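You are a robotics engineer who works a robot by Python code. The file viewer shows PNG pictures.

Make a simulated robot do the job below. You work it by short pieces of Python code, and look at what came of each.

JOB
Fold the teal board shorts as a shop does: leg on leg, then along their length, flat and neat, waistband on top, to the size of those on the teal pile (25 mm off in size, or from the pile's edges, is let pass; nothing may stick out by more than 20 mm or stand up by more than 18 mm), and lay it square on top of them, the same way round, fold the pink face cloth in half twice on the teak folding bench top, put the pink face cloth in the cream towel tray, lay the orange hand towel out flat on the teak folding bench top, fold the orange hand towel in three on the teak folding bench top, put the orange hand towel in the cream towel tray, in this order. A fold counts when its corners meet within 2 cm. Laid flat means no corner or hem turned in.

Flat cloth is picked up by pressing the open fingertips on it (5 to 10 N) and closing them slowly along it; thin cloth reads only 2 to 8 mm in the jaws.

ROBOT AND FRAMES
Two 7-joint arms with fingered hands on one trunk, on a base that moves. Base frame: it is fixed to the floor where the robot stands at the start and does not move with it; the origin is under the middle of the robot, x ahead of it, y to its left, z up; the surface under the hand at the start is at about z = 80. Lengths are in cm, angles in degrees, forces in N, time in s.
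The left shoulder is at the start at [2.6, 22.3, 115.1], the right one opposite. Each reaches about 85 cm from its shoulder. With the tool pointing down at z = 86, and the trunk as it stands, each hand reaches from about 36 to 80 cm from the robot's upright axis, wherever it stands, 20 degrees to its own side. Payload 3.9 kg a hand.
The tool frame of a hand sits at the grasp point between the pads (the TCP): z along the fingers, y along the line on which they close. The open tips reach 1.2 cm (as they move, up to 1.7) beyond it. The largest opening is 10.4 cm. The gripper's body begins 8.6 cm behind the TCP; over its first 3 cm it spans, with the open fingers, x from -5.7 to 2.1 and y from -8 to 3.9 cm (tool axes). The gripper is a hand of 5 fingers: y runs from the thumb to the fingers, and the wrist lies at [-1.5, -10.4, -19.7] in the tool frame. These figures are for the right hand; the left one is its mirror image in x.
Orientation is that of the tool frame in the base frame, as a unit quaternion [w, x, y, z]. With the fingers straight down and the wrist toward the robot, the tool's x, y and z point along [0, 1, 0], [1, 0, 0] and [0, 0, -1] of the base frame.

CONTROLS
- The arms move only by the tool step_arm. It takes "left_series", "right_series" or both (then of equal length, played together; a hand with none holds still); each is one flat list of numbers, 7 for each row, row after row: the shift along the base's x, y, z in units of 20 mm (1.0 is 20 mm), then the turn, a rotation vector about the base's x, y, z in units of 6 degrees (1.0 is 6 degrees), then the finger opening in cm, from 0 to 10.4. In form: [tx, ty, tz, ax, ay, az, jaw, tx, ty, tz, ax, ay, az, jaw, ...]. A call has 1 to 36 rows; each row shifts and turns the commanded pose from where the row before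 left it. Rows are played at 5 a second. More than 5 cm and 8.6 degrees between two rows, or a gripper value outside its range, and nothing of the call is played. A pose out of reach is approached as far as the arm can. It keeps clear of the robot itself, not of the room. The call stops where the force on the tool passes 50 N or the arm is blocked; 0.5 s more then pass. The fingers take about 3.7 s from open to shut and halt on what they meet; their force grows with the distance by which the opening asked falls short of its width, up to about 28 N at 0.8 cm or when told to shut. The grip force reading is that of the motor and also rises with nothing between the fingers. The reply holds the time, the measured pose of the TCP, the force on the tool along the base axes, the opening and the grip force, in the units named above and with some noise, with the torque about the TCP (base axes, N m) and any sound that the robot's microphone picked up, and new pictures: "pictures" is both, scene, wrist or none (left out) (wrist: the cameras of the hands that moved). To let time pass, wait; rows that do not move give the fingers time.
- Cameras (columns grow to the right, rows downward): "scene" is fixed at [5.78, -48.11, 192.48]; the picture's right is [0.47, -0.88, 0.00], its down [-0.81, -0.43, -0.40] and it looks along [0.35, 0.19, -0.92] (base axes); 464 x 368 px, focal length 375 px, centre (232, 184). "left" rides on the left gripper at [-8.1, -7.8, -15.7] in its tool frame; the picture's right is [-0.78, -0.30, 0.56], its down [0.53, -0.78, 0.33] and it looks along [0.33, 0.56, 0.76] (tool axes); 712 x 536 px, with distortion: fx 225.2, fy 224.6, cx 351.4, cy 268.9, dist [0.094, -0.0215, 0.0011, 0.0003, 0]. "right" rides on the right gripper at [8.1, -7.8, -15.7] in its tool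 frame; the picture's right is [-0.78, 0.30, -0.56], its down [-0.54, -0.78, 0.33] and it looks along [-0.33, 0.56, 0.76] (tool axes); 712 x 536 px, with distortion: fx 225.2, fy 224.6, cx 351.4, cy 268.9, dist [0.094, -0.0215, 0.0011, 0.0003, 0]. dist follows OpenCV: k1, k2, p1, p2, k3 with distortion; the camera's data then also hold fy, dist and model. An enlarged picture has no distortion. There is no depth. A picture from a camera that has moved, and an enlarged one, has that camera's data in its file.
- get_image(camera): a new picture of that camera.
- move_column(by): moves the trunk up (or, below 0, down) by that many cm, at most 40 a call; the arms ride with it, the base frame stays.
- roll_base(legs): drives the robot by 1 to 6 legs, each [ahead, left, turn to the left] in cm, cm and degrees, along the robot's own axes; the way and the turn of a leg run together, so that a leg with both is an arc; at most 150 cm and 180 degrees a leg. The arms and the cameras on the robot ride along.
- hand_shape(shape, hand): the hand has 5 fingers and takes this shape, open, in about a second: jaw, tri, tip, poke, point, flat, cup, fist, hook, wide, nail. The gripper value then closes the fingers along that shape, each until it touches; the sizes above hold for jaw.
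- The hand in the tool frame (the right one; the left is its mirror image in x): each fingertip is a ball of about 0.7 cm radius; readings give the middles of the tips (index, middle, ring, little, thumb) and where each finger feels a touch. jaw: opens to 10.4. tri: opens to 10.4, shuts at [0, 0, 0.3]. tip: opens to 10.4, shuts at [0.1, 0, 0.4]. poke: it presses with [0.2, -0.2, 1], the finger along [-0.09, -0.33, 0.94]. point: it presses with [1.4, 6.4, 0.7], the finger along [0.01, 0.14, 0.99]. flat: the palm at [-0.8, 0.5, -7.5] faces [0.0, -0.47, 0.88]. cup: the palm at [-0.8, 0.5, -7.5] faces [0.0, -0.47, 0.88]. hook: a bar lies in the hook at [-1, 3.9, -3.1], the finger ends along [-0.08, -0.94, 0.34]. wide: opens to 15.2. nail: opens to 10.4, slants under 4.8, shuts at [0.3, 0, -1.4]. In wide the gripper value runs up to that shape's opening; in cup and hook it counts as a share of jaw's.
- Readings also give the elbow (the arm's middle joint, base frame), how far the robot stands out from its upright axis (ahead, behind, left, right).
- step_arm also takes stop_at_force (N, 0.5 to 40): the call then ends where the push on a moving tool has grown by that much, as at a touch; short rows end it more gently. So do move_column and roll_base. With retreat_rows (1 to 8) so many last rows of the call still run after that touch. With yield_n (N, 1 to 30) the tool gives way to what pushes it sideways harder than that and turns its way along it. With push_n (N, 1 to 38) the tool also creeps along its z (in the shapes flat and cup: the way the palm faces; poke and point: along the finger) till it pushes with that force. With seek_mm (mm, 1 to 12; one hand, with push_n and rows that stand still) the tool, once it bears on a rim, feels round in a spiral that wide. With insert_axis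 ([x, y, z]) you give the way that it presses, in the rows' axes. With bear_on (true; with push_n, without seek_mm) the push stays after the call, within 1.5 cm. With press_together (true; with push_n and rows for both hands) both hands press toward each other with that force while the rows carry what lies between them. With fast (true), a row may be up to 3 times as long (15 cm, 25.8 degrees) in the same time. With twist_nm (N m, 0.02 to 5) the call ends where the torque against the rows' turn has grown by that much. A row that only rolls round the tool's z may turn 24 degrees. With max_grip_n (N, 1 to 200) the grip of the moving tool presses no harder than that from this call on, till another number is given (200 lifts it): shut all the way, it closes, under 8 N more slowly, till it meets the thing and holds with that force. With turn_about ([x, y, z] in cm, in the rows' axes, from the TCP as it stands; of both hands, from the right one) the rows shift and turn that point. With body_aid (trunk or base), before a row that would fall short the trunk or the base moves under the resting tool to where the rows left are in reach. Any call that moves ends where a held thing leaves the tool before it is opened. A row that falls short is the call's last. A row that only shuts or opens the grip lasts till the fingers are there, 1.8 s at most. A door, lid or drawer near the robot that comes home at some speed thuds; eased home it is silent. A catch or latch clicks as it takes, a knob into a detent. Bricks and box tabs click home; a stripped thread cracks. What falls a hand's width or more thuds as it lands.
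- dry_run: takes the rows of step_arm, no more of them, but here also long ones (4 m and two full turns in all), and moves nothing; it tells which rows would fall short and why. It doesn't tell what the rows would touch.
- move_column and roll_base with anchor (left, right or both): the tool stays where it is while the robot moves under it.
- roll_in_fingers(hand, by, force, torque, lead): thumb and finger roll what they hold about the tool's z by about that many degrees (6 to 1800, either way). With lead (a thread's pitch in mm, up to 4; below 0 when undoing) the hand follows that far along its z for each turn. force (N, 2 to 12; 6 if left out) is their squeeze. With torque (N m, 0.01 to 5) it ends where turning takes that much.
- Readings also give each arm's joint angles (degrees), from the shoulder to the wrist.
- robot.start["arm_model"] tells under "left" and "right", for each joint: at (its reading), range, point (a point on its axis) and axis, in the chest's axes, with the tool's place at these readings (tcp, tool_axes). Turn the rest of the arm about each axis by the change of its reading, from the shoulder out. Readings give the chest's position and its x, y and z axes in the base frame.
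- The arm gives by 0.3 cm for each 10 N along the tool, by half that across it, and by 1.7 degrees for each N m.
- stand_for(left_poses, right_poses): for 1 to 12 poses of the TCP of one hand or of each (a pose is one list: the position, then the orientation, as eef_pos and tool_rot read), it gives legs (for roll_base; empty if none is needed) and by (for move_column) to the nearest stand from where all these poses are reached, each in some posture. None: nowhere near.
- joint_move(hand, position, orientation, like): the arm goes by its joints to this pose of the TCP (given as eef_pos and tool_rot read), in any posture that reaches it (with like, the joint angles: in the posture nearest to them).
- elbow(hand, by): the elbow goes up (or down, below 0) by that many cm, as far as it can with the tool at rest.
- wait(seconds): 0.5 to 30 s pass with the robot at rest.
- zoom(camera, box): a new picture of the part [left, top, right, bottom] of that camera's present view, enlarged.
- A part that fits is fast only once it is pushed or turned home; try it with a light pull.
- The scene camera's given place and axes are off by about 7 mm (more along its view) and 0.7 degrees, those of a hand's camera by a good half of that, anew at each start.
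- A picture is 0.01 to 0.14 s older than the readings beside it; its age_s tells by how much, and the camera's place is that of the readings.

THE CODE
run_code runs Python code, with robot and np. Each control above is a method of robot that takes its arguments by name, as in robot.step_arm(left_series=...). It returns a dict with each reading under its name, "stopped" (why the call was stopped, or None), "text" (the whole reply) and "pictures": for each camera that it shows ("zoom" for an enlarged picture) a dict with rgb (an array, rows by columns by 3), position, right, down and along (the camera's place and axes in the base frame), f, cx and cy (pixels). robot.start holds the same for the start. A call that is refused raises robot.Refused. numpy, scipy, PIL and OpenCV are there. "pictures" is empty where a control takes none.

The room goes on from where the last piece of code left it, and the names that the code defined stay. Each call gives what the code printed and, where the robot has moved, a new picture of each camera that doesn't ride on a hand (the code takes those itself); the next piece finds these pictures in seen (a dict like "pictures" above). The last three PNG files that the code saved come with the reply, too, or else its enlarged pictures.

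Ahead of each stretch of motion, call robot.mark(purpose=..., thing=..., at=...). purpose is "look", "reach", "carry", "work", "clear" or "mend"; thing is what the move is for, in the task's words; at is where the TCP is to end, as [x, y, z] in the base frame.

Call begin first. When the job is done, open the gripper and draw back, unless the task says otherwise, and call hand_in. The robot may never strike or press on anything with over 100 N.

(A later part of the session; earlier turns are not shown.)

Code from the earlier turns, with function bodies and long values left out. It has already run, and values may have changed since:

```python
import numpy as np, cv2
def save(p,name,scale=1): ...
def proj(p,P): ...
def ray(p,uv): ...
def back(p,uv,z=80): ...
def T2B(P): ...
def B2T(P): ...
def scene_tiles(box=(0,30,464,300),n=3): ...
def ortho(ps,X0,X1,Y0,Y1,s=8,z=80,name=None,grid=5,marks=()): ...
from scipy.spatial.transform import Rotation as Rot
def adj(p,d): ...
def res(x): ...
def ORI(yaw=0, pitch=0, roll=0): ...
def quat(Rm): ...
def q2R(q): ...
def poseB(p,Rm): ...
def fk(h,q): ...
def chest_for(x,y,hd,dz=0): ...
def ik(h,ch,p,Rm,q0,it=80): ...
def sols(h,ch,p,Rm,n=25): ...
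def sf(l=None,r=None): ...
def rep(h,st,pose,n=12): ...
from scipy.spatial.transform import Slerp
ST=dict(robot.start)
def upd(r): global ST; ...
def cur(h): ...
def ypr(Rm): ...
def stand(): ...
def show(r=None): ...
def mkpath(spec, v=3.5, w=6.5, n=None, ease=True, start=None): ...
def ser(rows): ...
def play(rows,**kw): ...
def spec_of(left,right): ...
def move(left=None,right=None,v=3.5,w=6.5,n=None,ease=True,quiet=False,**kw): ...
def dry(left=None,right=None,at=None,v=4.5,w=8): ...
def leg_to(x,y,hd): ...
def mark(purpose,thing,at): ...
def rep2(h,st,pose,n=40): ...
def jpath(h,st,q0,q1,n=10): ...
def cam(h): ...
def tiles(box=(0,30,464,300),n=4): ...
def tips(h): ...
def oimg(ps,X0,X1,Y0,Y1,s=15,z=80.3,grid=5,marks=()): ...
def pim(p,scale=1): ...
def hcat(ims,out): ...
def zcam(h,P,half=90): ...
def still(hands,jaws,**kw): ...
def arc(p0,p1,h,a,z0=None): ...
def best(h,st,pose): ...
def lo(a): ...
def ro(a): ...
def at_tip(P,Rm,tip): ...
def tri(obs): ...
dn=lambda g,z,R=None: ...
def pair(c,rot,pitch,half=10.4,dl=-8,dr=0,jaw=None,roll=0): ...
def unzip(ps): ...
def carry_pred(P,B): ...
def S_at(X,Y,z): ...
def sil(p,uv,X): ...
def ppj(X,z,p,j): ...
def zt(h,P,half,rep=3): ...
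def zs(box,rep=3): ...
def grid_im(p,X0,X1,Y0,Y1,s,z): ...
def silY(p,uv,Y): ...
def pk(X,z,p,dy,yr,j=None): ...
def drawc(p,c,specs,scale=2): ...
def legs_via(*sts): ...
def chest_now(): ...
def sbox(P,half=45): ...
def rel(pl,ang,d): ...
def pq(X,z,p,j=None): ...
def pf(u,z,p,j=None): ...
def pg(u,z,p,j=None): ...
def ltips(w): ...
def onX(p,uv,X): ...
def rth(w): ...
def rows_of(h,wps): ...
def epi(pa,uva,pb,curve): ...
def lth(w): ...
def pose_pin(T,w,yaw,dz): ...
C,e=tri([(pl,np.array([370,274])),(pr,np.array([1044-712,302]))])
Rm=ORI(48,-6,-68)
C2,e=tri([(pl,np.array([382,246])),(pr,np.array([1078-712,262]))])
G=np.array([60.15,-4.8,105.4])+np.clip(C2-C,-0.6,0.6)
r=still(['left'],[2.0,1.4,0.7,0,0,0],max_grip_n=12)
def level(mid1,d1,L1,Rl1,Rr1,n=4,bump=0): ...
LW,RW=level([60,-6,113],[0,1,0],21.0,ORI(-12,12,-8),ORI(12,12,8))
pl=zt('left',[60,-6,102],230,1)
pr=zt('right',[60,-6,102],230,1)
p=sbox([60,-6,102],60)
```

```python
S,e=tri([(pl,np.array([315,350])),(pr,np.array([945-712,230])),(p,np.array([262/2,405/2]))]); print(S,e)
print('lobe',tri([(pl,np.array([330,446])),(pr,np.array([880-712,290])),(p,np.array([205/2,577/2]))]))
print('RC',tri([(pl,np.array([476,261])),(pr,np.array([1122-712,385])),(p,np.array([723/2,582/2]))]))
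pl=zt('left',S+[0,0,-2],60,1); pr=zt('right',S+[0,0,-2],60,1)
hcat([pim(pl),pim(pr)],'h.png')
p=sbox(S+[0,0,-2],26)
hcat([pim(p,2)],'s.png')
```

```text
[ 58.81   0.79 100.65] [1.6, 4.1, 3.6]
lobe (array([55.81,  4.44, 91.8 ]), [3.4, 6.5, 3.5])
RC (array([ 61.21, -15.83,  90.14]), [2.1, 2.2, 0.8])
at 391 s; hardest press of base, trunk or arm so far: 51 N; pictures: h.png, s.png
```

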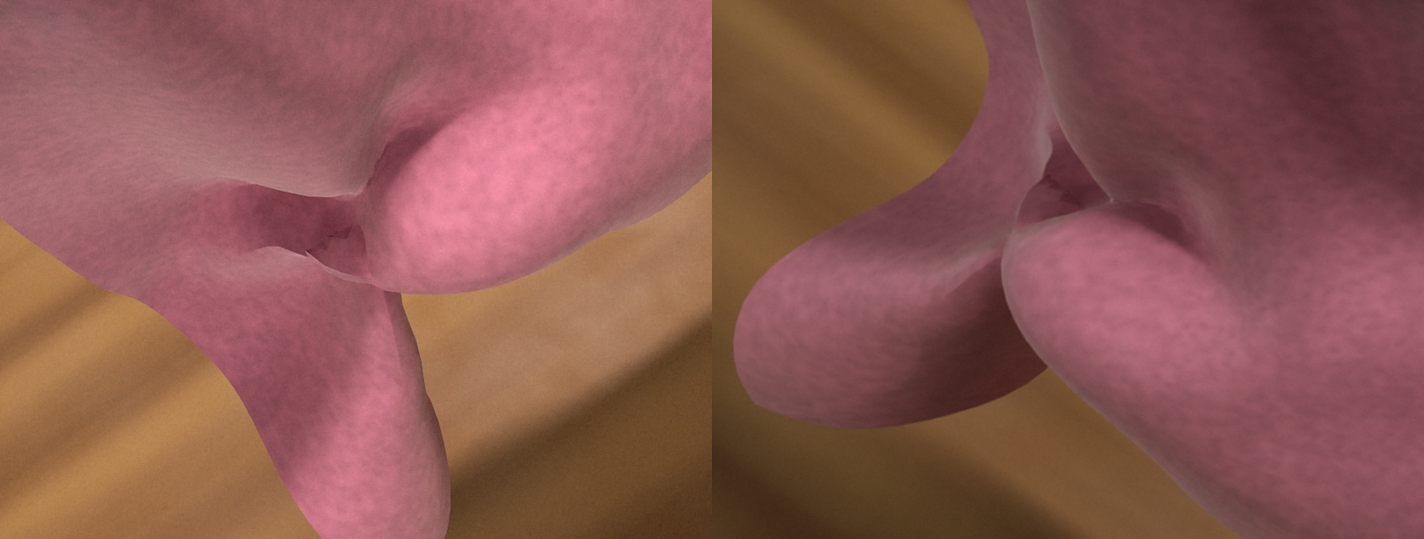

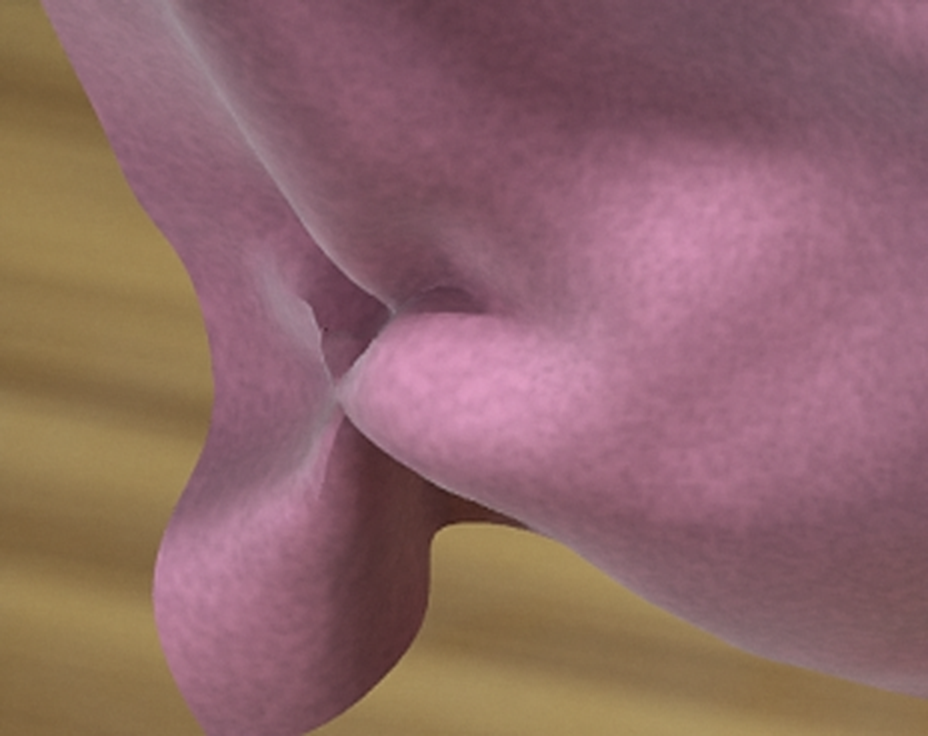

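```python
def both(X,z,pit,Y=-6,half=10.5,yi=12,roll=6,jaw=0):
    return ((np.array([X,Y+half,z]),ORI(-yi,pit,-roll),jaw),(np.array([X,Y-half,z]),ORI(yi,pit,roll),jaw))
W=[both(64,105,10),both(60,98,12),both(52,91,16),both(44,86,20),both(39,83.5,22,roll=2)]
LW=[a for a,b in W]; RW=[b for a,b in W]
dry(left=LW,right=RW)
mark('mend','pink face cloth',LW[-1][0])
move(left=LW,right=RW,v=2.6,w=7)
pl=zt('left',[55,-4,81],130,1); pr=zt('right',[55,-4,81],130,1)
hcat([pim(pl),pim(pr)],'h.png')
p=sbox([54,-5,81],50)
hcat([pim(p,2),oimg([p],34,70,-24,12,s=20,z=80.5,grid=4)],'s.png')
```

```text
rows 10 every row is in reach
stopped: None
t 396.1 stand [  0.76 -11.91   8.4 ] chest z 115.46
left [38.98  4.61 83.39] ypr [-12.3  22.   -2.2] w 0.26 gf 11.7 F [ 0.3  0.  -0.1] elb [ 14.  38. 105.] q [ 63  55 -99 134  -7 -60  87]
right [ 38.94 -16.51  83.49] ypr [12.4 22.1  2. ] w 0.77 gf 12.1 F [1.1 0.1 0.2] elb [ 21. -52.  92.] q [ 28  41 -69 138 -18 -85  73]
at 396 s; hardest press of base, trunk or arm so far: 51 N; pictures: scene, h.png, s.png
```

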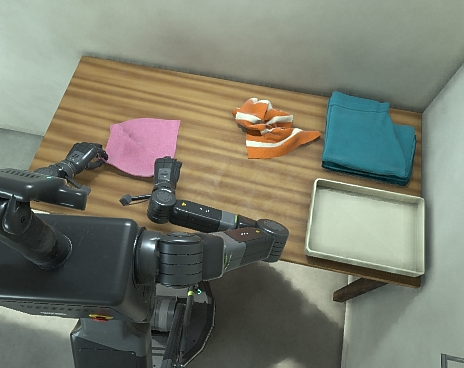

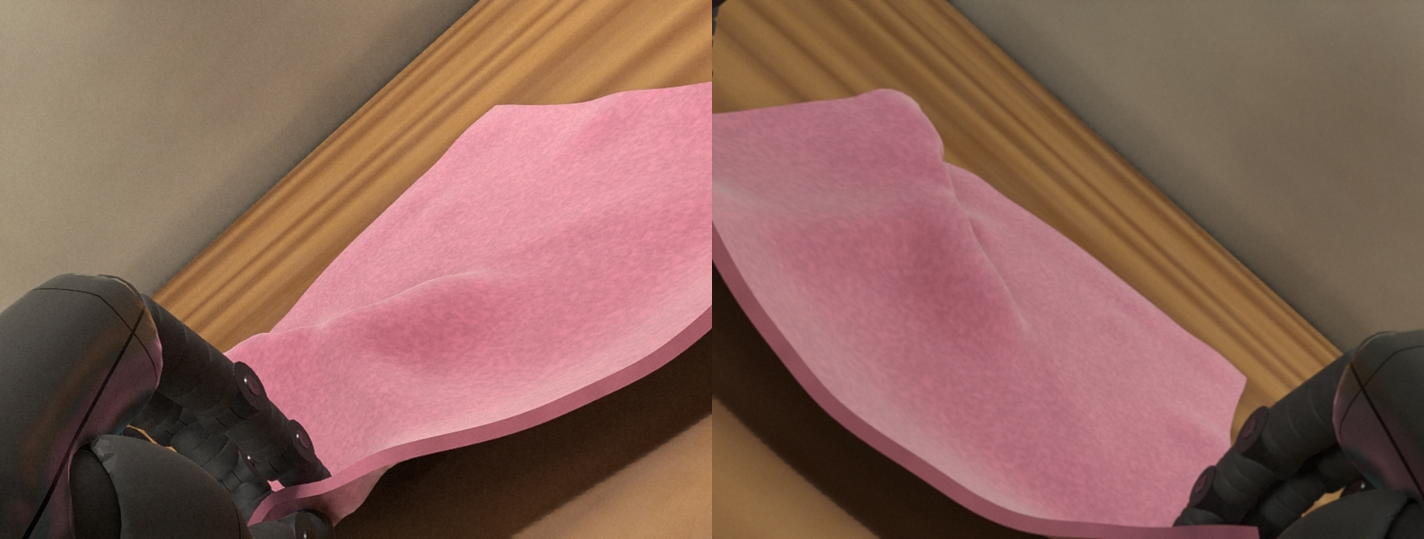

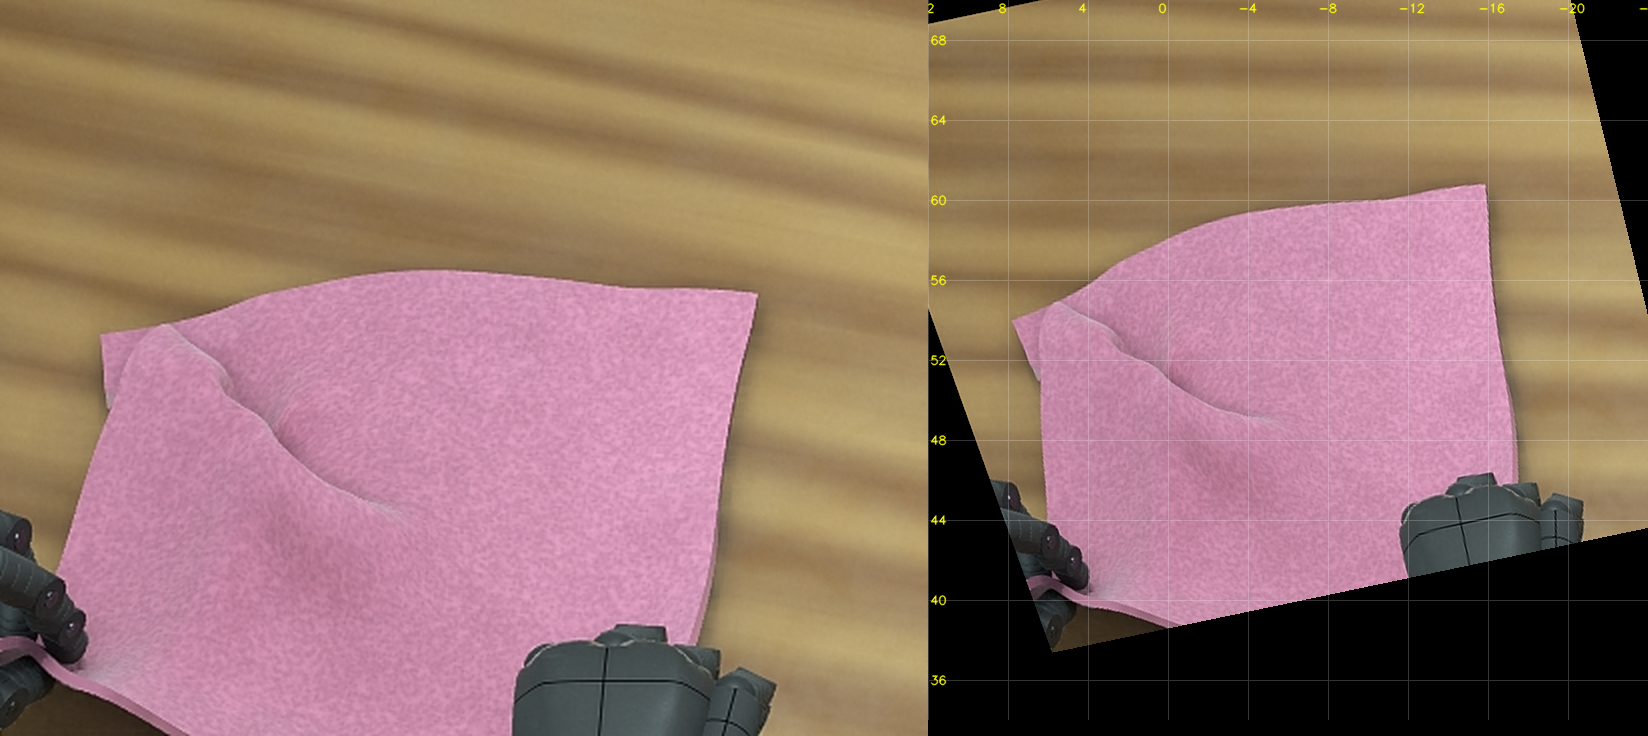

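```python
def rix(w): return np.array([0.56,0.69+w/2,0.4])
still(['right'],[1.4,2.0,2.6],max_grip_n=12)
Rm=ORI(22,-7,0); pa,_=at_tip([55.3,0.8,84.5],Rm,rix(2.2)); pb,_=at_tip([55.3,0.8,81.4],Rm,rix(2.2))
RW=[([36.8,-17.2,84.0],ORI(14,22,2),3.0),([37,-17.5,89],ORI(16,16,0),3.0),([48,-7,90],ORI(20,2,0),2.6),(pa,Rm,2.2),(pb,Rm,2.2)]
dry(right=RW)
mark('mend','pink face cloth',pb)
move(right=RW,v=2.8,w=7,quiet=True)
r=still(['right'],[2.2]*3,push_n=8); show(r); print(tips('right'))
pr=zt('right',[52,0,81],150,1); pl=zt('left',[52,0,81],110,1)
hcat([pim(pl),pim(pr)],'h.png')
```

```text
rows 10 right hand would fall short: row 2 (row 2: joint 4 at its end (1 is at the shoulder); short by 3.9 cm and 4.0 degrees; another posture of the arm reaches the last pose; with body_aid the robot looks for a place from which the rows are in reach)
stopped: None
t 400.2 stand [  0.76 -11.91   8.4 ] chest z 115.49
left [38.97  4.57 83.42] ypr [-12.4  22.   -2.2] w 0.26 gf 12.1 F [-0.2 -0.  -0.2] elb [ 14.  38. 105.] q [ 63  55 -99 134  -7 -60  87]
right [ 37.24 -17.15  84.27] ypr [14.3 20.6  1.3] w 2.21 gf 0.1 F [0.5 0.4 0.3] elb [ 21. -53.  93.] q [ 28  43 -70 142 -16 -86  71]
[[ 38.9  -16.1   84.5 ]
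 [ 39.31 -17.71  84.48]
 [ 39.61 -19.36  84.86]
 [ 39.8  -20.94  86.06]
 [ 35.67 -17.54  83.37]]
at 400 s; hardest press of base, trunk or arm so far: 51 N; pictures: scene, h.png
```

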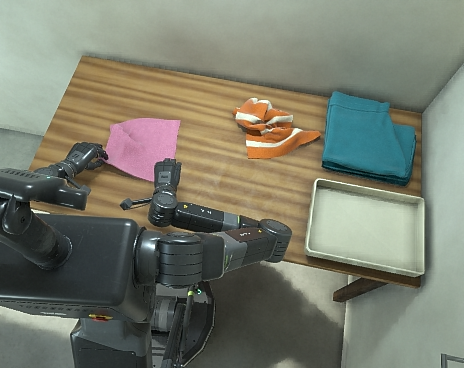

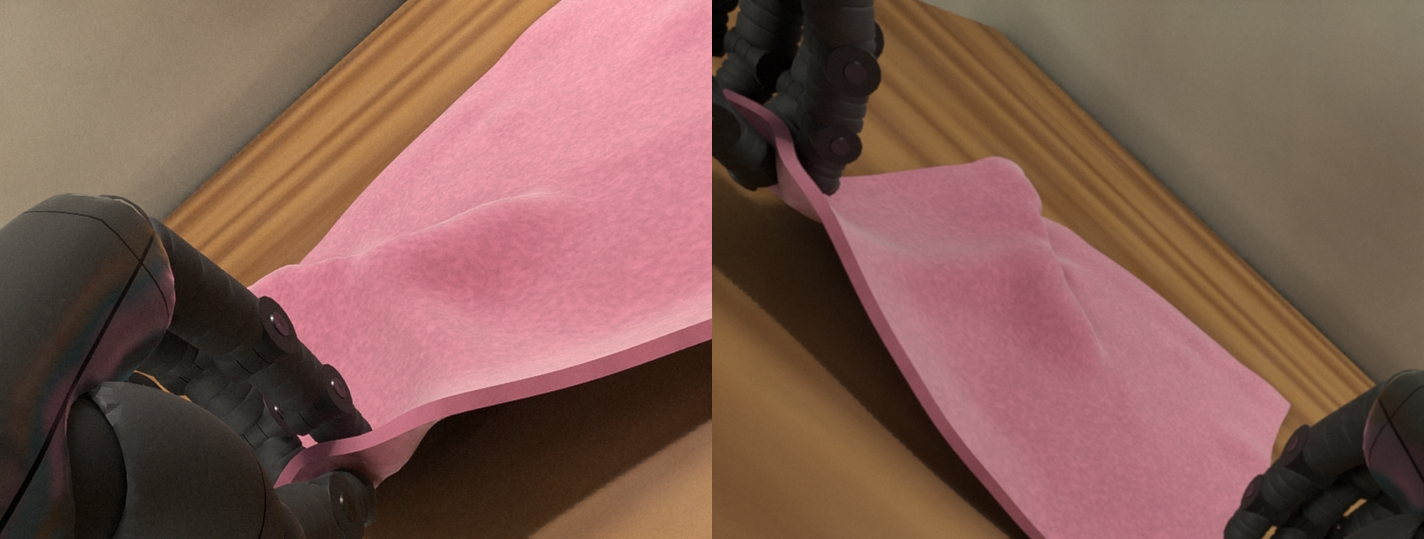

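```python
import io,contextlib
def okdry(**k):
    b=io.StringIO()
    with contextlib.redirect_stdout(b): dry(**k)
    t=b.getvalue(); good='every row is in reach' in t
    if not good: print(t)
    return good
RW=[([37.0,-18.8,85.5],ORI(16,10,0),3.0),([39,-18.5,89.5],ORI(18,4,0),3.0),([48,-7,90],ORI(20,0,0),2.6),(pa,Rm,2.2),(pb,Rm,2.2)]
if okdry(right=RW):
    move(right=RW,v=2.8,w=7,quiet=True)
    r=still(['right'],[2.2]*3,push_n=8); show(r); print(tips('right'))
    pr=zt('right',[52,0,81],150,1); pl=zt('left',[52,0,81],110,1)
    hcat([pim(pl),pim(pr)],'h.png')
```

```text
rows 10 right hand would fall short: row 2 (row 2: joint 4 at its end (1 is at the shoulder); short by 2.1 cm and 6.0 degrees; another posture of the arm reaches the last pose; with body_aid the robot looks for a place from which the rows are in reach)
at 400 s; hardest press of base, trunk or arm so far: 51 N; pictures: scene
```

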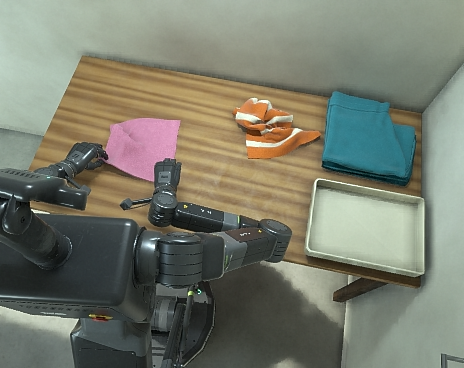

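```python
p=zt('right',cur('right')[0],160,1); hcat([pim(p)],'h.png')
for RW in ([([38.6,-17.4,86],ORI(18,6,0),3.0),([42,-15,89],ORI(20,0,0),3.0),([48,-7,89],ORI(20,0,0),2.6),(pa,Rm,2.2),(pb,Rm,2.2)],
           [([38,-17.2,85.5],ORI(14,2,0),3.0),([41,-15,88],ORI(14,-4,0),3.0),([48,-7,89],ORI(20,-4,0),2.6),(pa,Rm,2.2),(pb,Rm,2.2)]):
    print(okdry(right=RW))
```

```text
True
True
at 400 s; hardest press of base, trunk or arm so far: 51 N; pictures: scene, h.png
```

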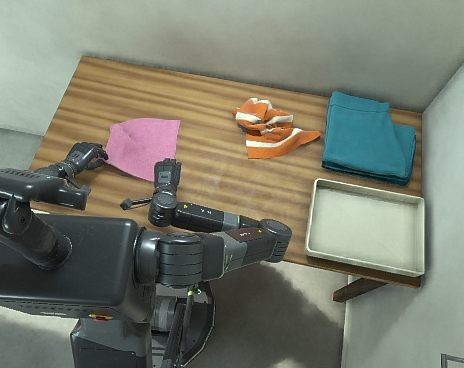

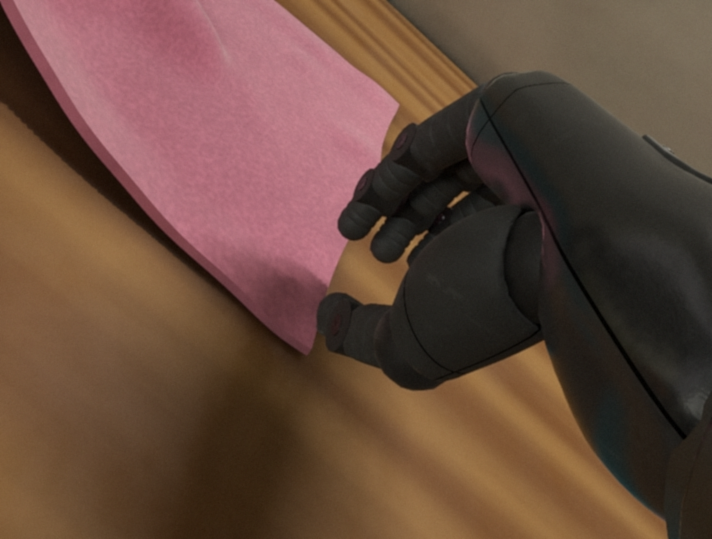

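```python
RW=[([41,-15,87.5],ORI(18,6,0),3.0),([49,-6,88],ORI(21,-3,0),2.6),(pa,Rm,2.2),(pb,Rm,2.2)]
if okdry(right=RW):
    move(right=RW,v=2.8,w=7,quiet=True)
    r=still(['right'],[2.2]*3,push_n=8); show(r); print(tips('right'))
    pr=zt('right',[52,0,81],150,1); pl=zt('left',[52,0,81],110,1)
    hcat([pim(pl),pim(pr)],'h.png')
```

```text
stopped: None
t 404.9 stand [  0.76 -11.91   8.4 ] chest z 115.46
left [39.01  4.61 83.36] ypr [-12.3  22.   -2.2] w 0.26 gf 11.5 F [-0.4 -0.2 -0.1] elb [ 14.  38. 105.] q [ 63  55 -99 134  -7 -60  87]
right [53.9  -0.35 81.61] ypr [21.9 -6.6 -0.1] w 2.18 gf 0.0 F [1.7 0.4 7.6] elb [ 34. -32.  97.] q [ 58   7 -61  80  29 -81  45]
[[55.2   0.9  81.06]
 [55.79 -0.75 81.08]
 [56.61 -2.2  81.4 ]
 [57.6  -3.57 82.54]
 [52.08 -1.1  81.5 ]]
at 405 s; hardest press of base, trunk or arm so far: 51 N; pictures: scene, h.png
```

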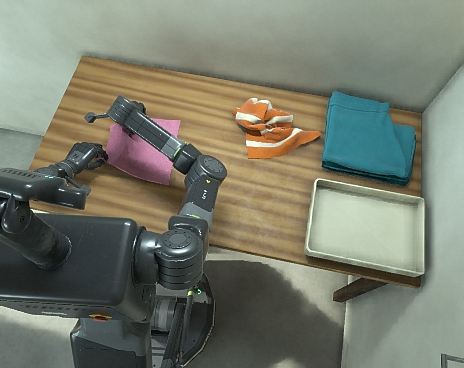

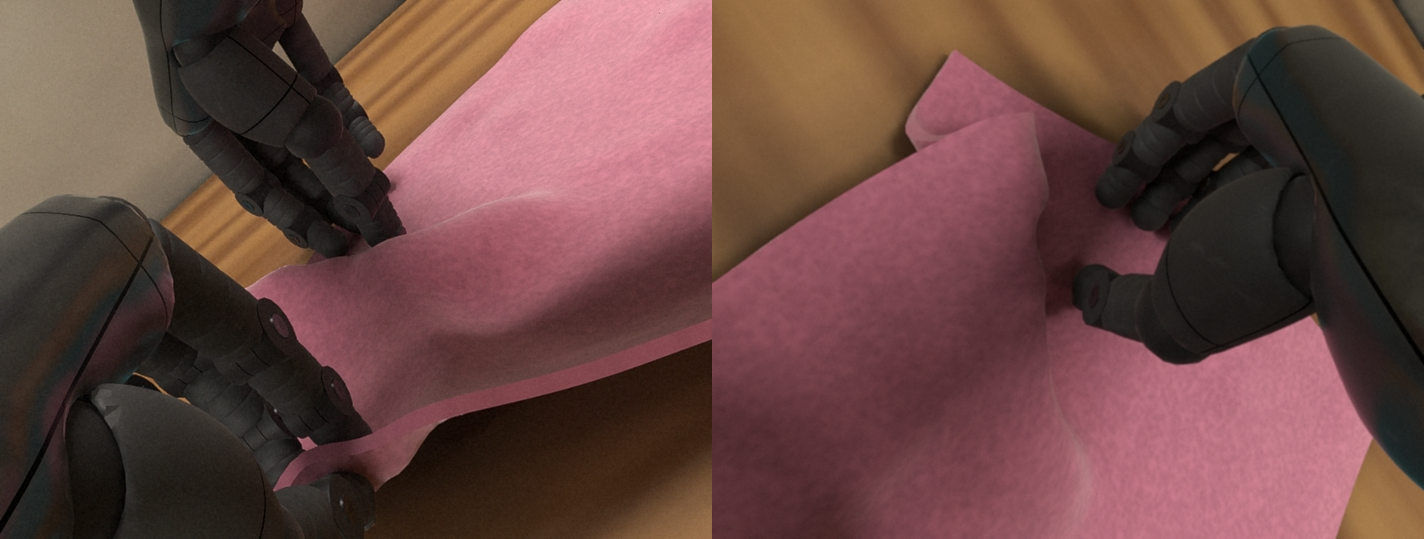

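```python
def slide(h,d,n,jaw,**kw):
    d=T2B(np.array(d,float))/n/2
    rows={h:np.array([[*d,0,0,0,jaw]]*n+[[0,0,0,0,0,0,jaw]])}
    return play(rows,**kw)
r=slide('right',[2.6,0.3,0],4,2.2,push_n=8); show(r)
pr=zt('right',[52,0,81],150,1); pl=zt('left',[52,0,81],110,1)
hcat([pim(pl),pim(pr)],'h.png')
```

```text
stopped: None
t 406.5 stand [  0.75 -11.9    8.4 ] chest z 115.45
left [38.95  4.6  83.4 ] ypr [-12.3  22.1  -2.2] w 0.26 gf 11.6 F [ 0.  -0.2 -0.2] elb [ 14.  38. 105.] q [ 63  55 -99 134  -7 -60  87]
right [56.28 -0.05 81.6 ] ypr [22.2 -6.7  0.2] w 2.14 gf 0.0 F [-3.1 -1.1 10.4] elb [ 35. -31.  98.] q [ 60   5 -60  73  30 -78  41]
at 406 s; hardest press of base, trunk or arm so far: 51 N; pictures: scene, h.png
```

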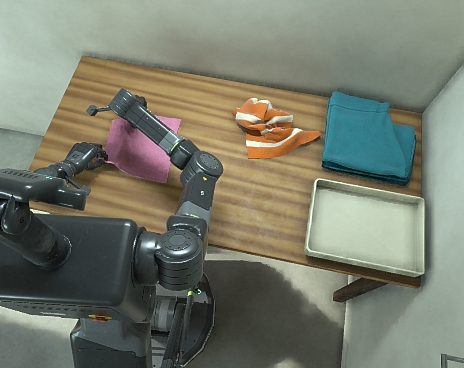

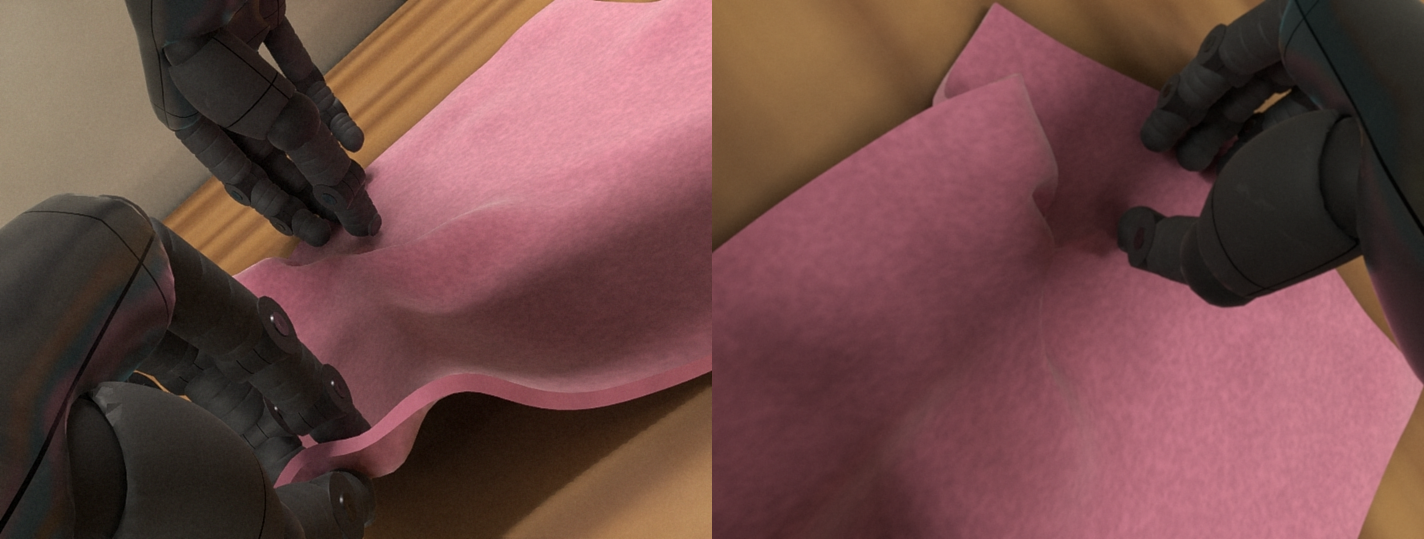

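```python
for k in range(3):
    r=slide('right',[1.2,0.1,0],2,2.2,push_n=9)
    FL=B2T(ST['left_ft_force']); print(cur('right')[0].round(2),'FL',FL.round(1),'FR',B2T(ST['right_ft_force']).round(1),ST['left_grip_width'])
    if FL[0]>3.0: break
pr=zt('right',[52,0,81],150,1); pl=zt('left',[52,0,81],110,1)
hcat([pim(pl),pim(pr)],'h.png')
```

```text
[57.42  0.15 81.66] FL [ 0.8 -0.4 -0.3] FR [-3.4  0.  10.7] 0.26
[58.59  0.23 81.62] FL [ 1.7 -0.4 -0.4] FR [-3.7 -0.6  8.9] 0.26
[59.74  0.37 81.59] FL [ 2.8 -0.6 -0.5] FR [-5.5 -0.3 11.5] 0.26
at 410 s; hardest press of base, trunk or arm so far: 51 N; pictures: scene, h.png
```

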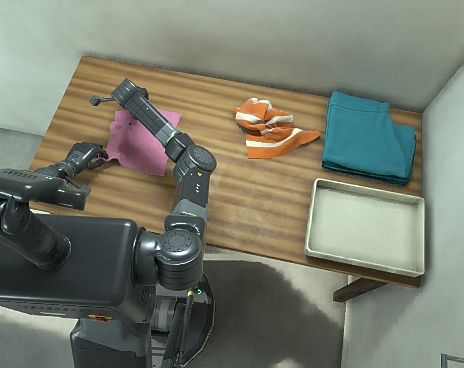

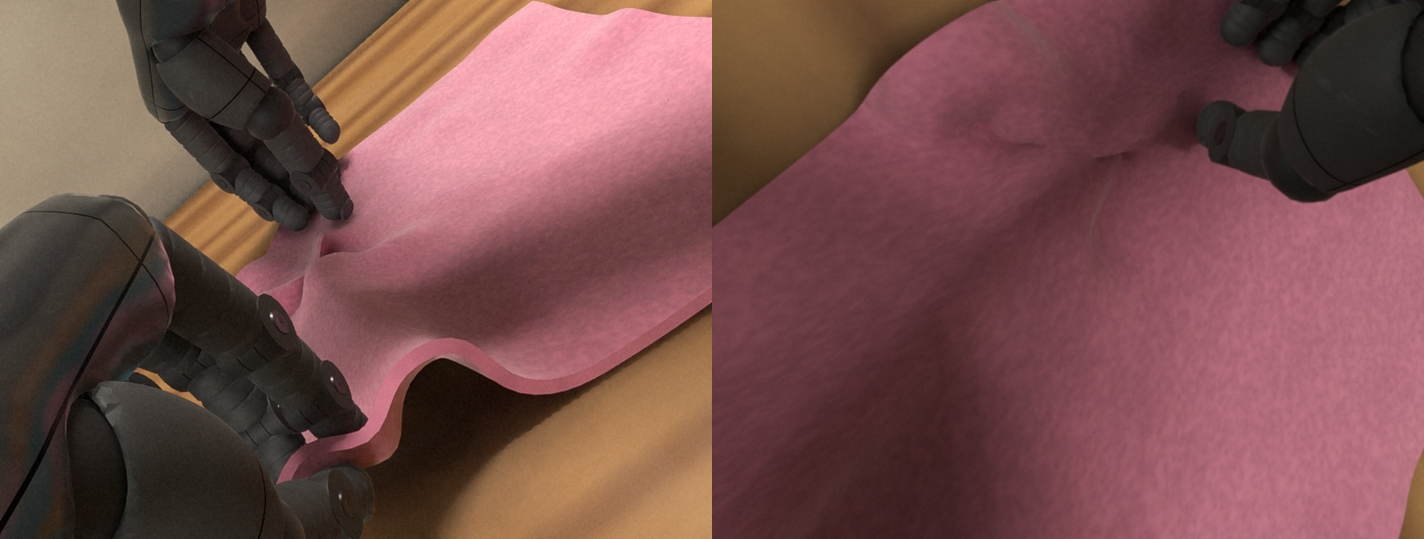

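```python
pr=zt('right',[54,2,81],120,1); pl=zt('left',[54,1,81],45,1)
hcat([pim(pl),pim(pr)],'h.png')
p=sbox([52,-2,81],44)
hcat([pim(p,2),oimg([p],34,70,-24,12,s=20,z=80.5,grid=4)],'s.png')
```

```text
at 410 s; hardest press of base, trunk or arm so far: 51 N; pictures: h.png, s.png
```

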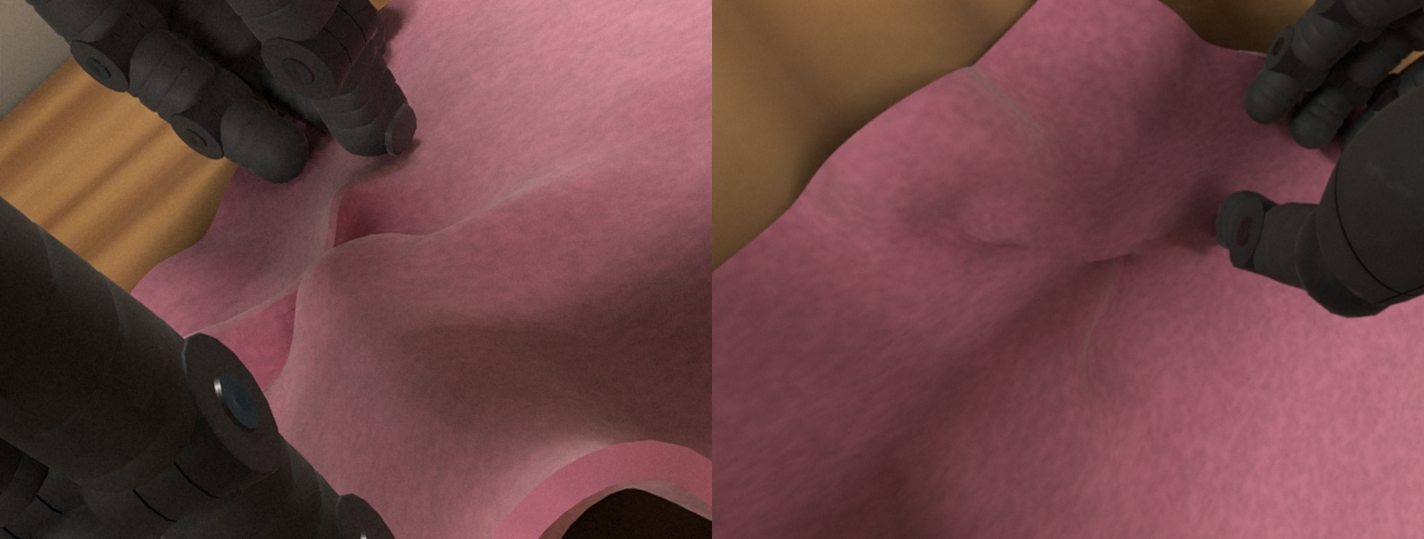

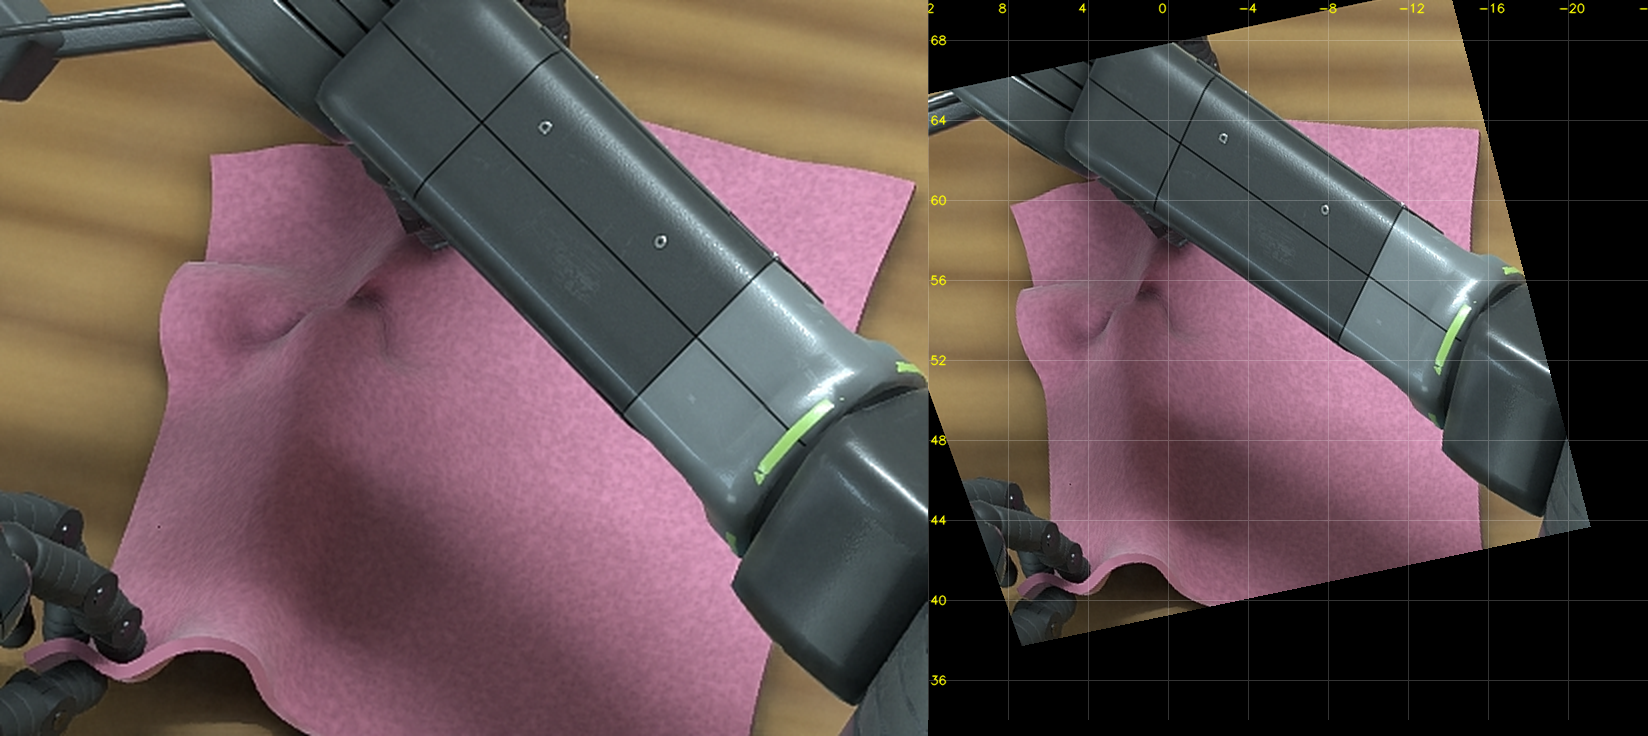

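```python
prev=2.8
for k in range(4):
    r=slide('right',[1.0,0.0,0],2,2.2,push_n=13)
    FL=B2T(ST['left_ft_force']); print(cur('right')[0].round(2),'FL',FL.round(1),'FR',B2T(ST['right_ft_force']).round(1),ST['left_grip_width'],r['stopped'])
    if FL[0]>7.0 or FL[0]<prev-0.3 or r['stopped']: break
    prev=FL[0]
pr=zt('right',[56,2,81],130,1); pl=zt('left',[55,1,81],60,1)
hcat([pim(pl),pim(pr)],'h.png')
```

```text
[60.62  0.45 81.59] FL [ 4.1 -0.7 -0.6] FR [-7.8 -0.3 12.7] 0.26 None
[61.56  0.53 81.61] FL [ 6.5 -1.1 -0.8] FR [-10.3   0.2  15. ] 0.22 None
[62.5   0.56 81.62] FL [ 8.7 -1.3 -1. ] FR [-12.    0.5  15.3] 0.22 None
at 413 s; hardest press of base, trunk or arm so far: 51 N; pictures: scene, h.png
```

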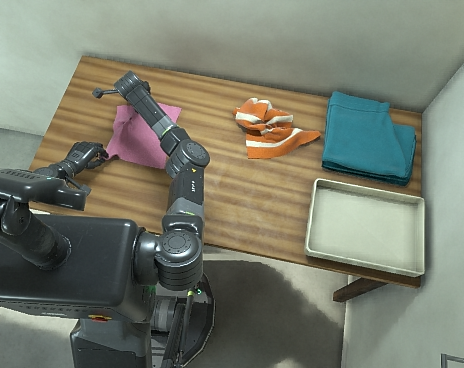

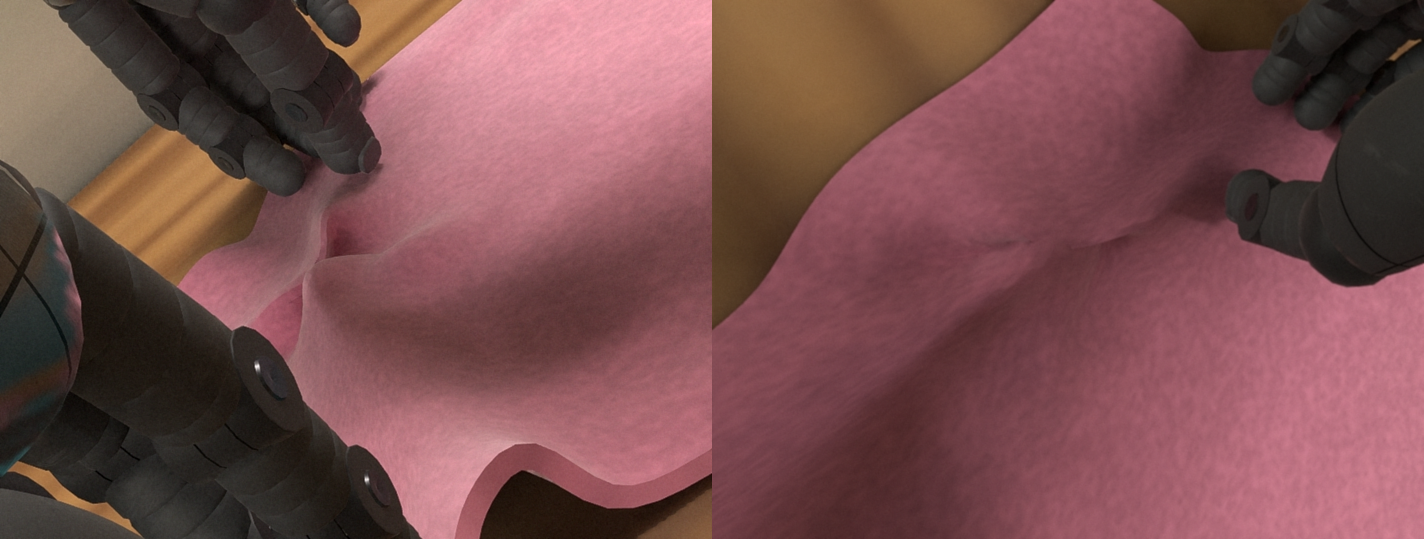

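```python
prev=8.7
for k in range(3):
    r=slide('right',[0.9,0.0,0],2,2.2,push_n=19)
    FL=B2T(ST['left_ft_force']); print(cur('right')[0].round(2),'FL',FL.round(1),'FR',B2T(ST['right_ft_force']).round(1),ST['left_grip_width'],r['stopped'])
    if FL[0]>13.0 or FL[0]<prev+0.3 or r['stopped']: break
    prev=FL[0]
pr=zt('right',[57,2,81],130,1); pl=zt('left',[56,1,81],60,1)
hcat([pim(pl),pim(pr)],'h.png')
```

```text
[63.22  0.69 81.54] FL [11.2 -1.2 -1.2] FR [-17.1  -0.1  21.2] 0.22 None
[64.04  0.75 81.6 ] FL [12.  -1.3 -1.4] FR [-18.4  -0.1  23.1] 0.19 None
[64.88  0.84 81.61] FL [15.3 -1.6 -1.8] FR [-21.5   0.6  22.1] 0.22 None
at 416 s; hardest press of base, trunk or arm so far: 51 N; pictures: scene, h.png
```

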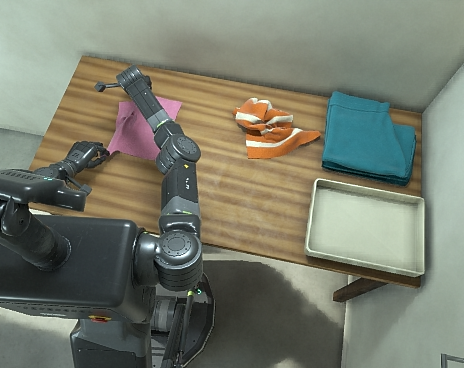

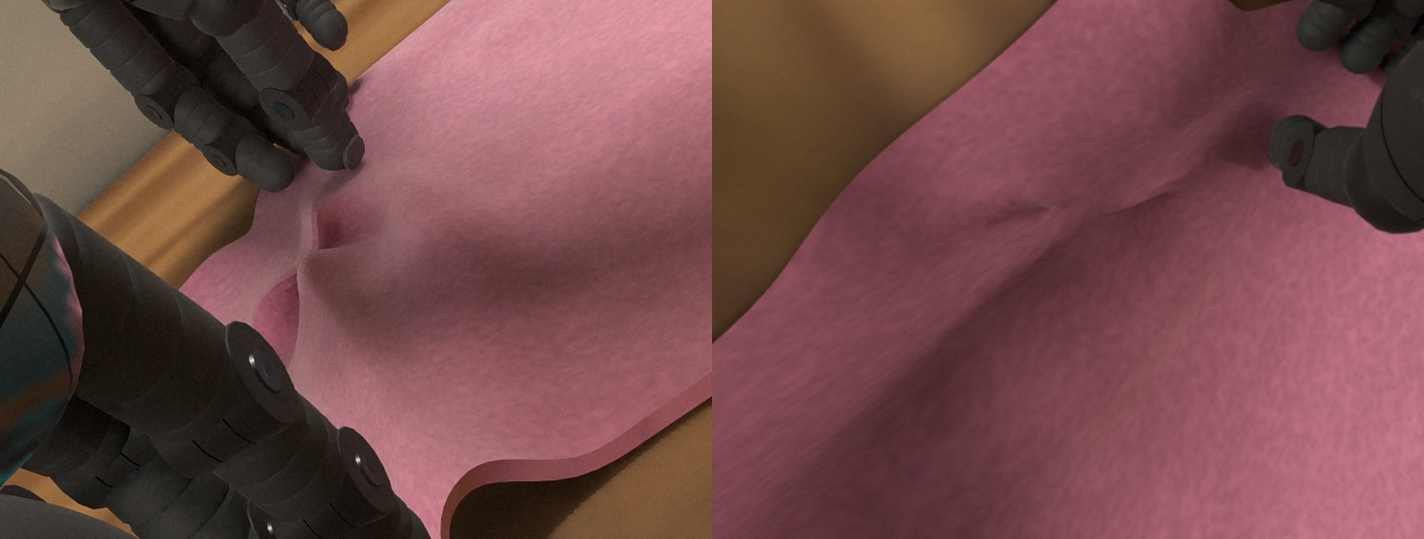

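```python
r=slide('right',[-6.6,-0.5,0],6,2.2,push_n=10)
print(cur('right')[0].round(2),'FL',B2T(ST['left_ft_force']).round(1))
p0=cur('right')[0]
mark('clear','pink face cloth',[52,-16,92])
move(right=[(p0+[0,0,3.5],ORI(22,-5,0),2.4),([52,-16,92],ORI(20,6,0),3.3)],v=2.8)
pr=zt('right',[54,0,81],80,1); pl=zt('left',[54,1,81],70,1)
hcat([pim(pl),pim(pr)],'h.png')
p=sbox([52,-4,81],44)
hcat([pim(p,2),oimg([p],34,70,-24,12,s=20,z=80.5,grid=4)],'s.png')
```

```text
[59.1  -0.23 81.66] FL [-0.2 -0.4 -0.1]
stopped: None
t 420.8 stand [  0.76 -11.91   8.4 ] chest z 115.38
left [39.07  4.61 83.38] ypr [-12.1  22.1  -2.3] w 0.26 gf 11.5 F [-0.3 -0.3 -0.3] elb [ 14.  38. 105.] q [ 63  55 -99 134  -7 -60  87]
right [ 51.88 -16.16  91.55] ypr [20.   5.4  0.1] w 3.2 gf 0.2 F [ 0.5 -0.1  0.4] elb [ 31. -47.  98.] q [ 51  34 -48 117  32 -88  45]
at 421 s; hardest press of base, trunk or arm so far: 51 N; pictures: scene, h.png, s.png
```

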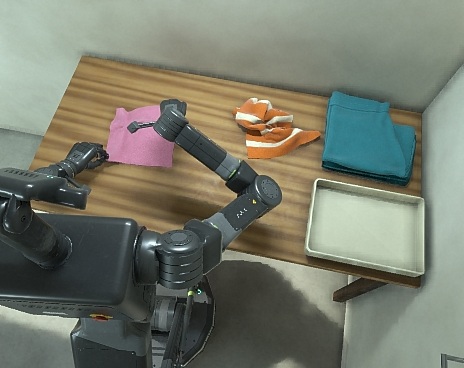

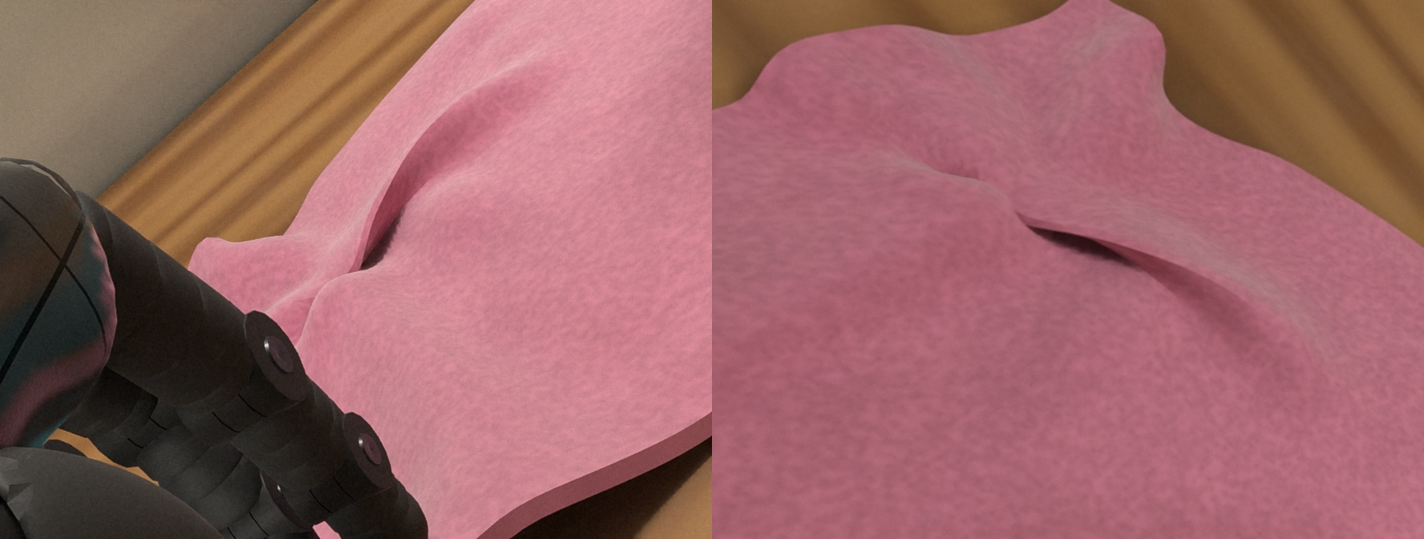

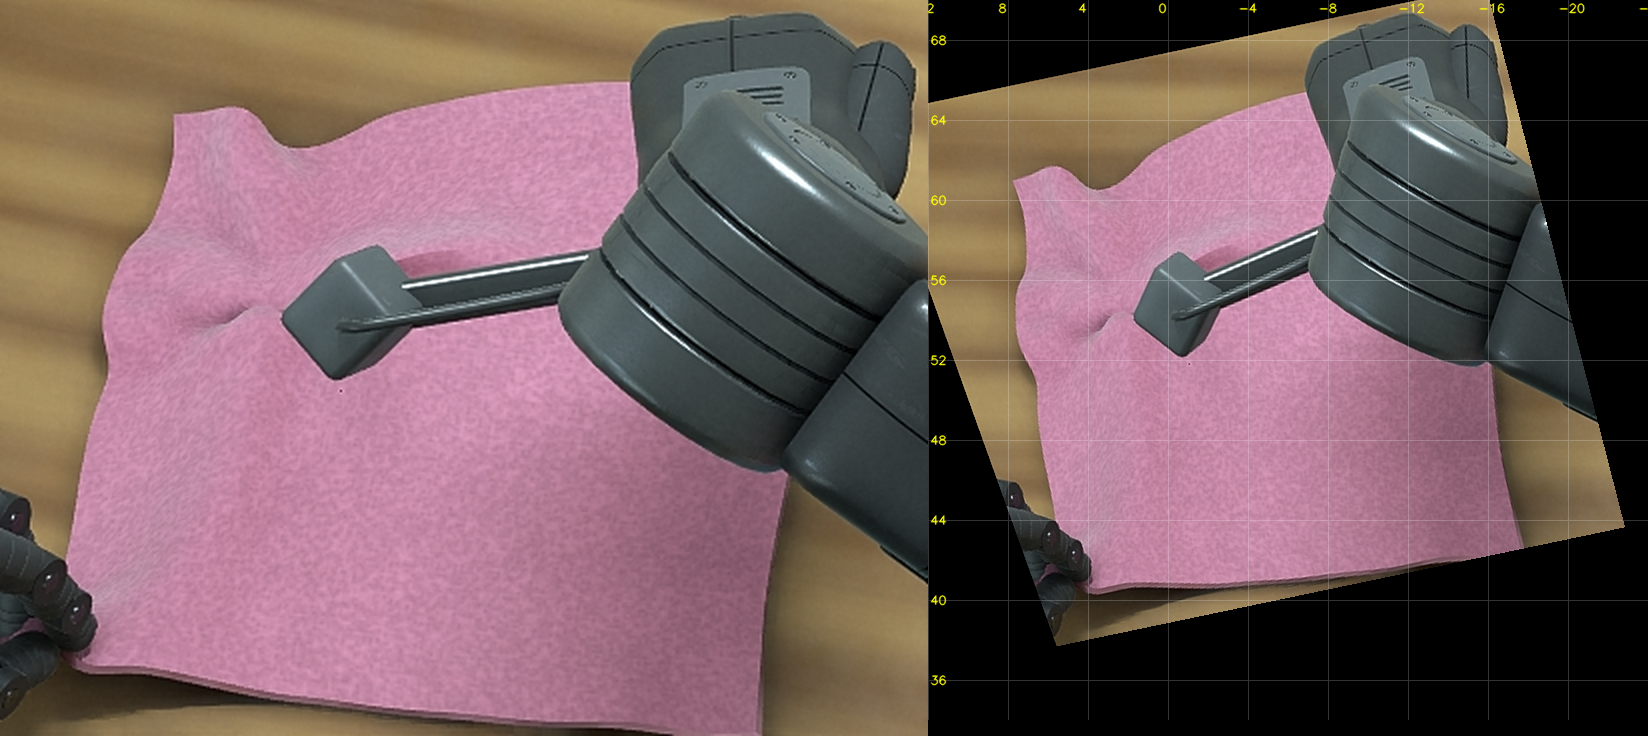

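```python
import os
fs=sorted(os.listdir('.')); print(len(fs),fs[:60])
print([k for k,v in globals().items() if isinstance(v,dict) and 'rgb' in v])
```

```text
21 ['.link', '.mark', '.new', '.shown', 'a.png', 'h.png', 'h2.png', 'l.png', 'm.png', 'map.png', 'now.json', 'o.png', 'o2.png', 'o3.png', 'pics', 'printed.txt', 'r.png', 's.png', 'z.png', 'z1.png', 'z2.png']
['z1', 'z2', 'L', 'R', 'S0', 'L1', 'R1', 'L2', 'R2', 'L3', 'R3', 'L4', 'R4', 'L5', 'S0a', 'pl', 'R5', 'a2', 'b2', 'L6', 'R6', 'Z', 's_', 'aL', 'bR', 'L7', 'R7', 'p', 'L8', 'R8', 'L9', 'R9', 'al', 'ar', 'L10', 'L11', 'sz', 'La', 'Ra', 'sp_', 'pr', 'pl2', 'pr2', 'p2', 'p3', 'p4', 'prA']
at 421 s; hardest press of base, trunk or arm so far: 51 N; pictures: none, as the robot has not moved
```

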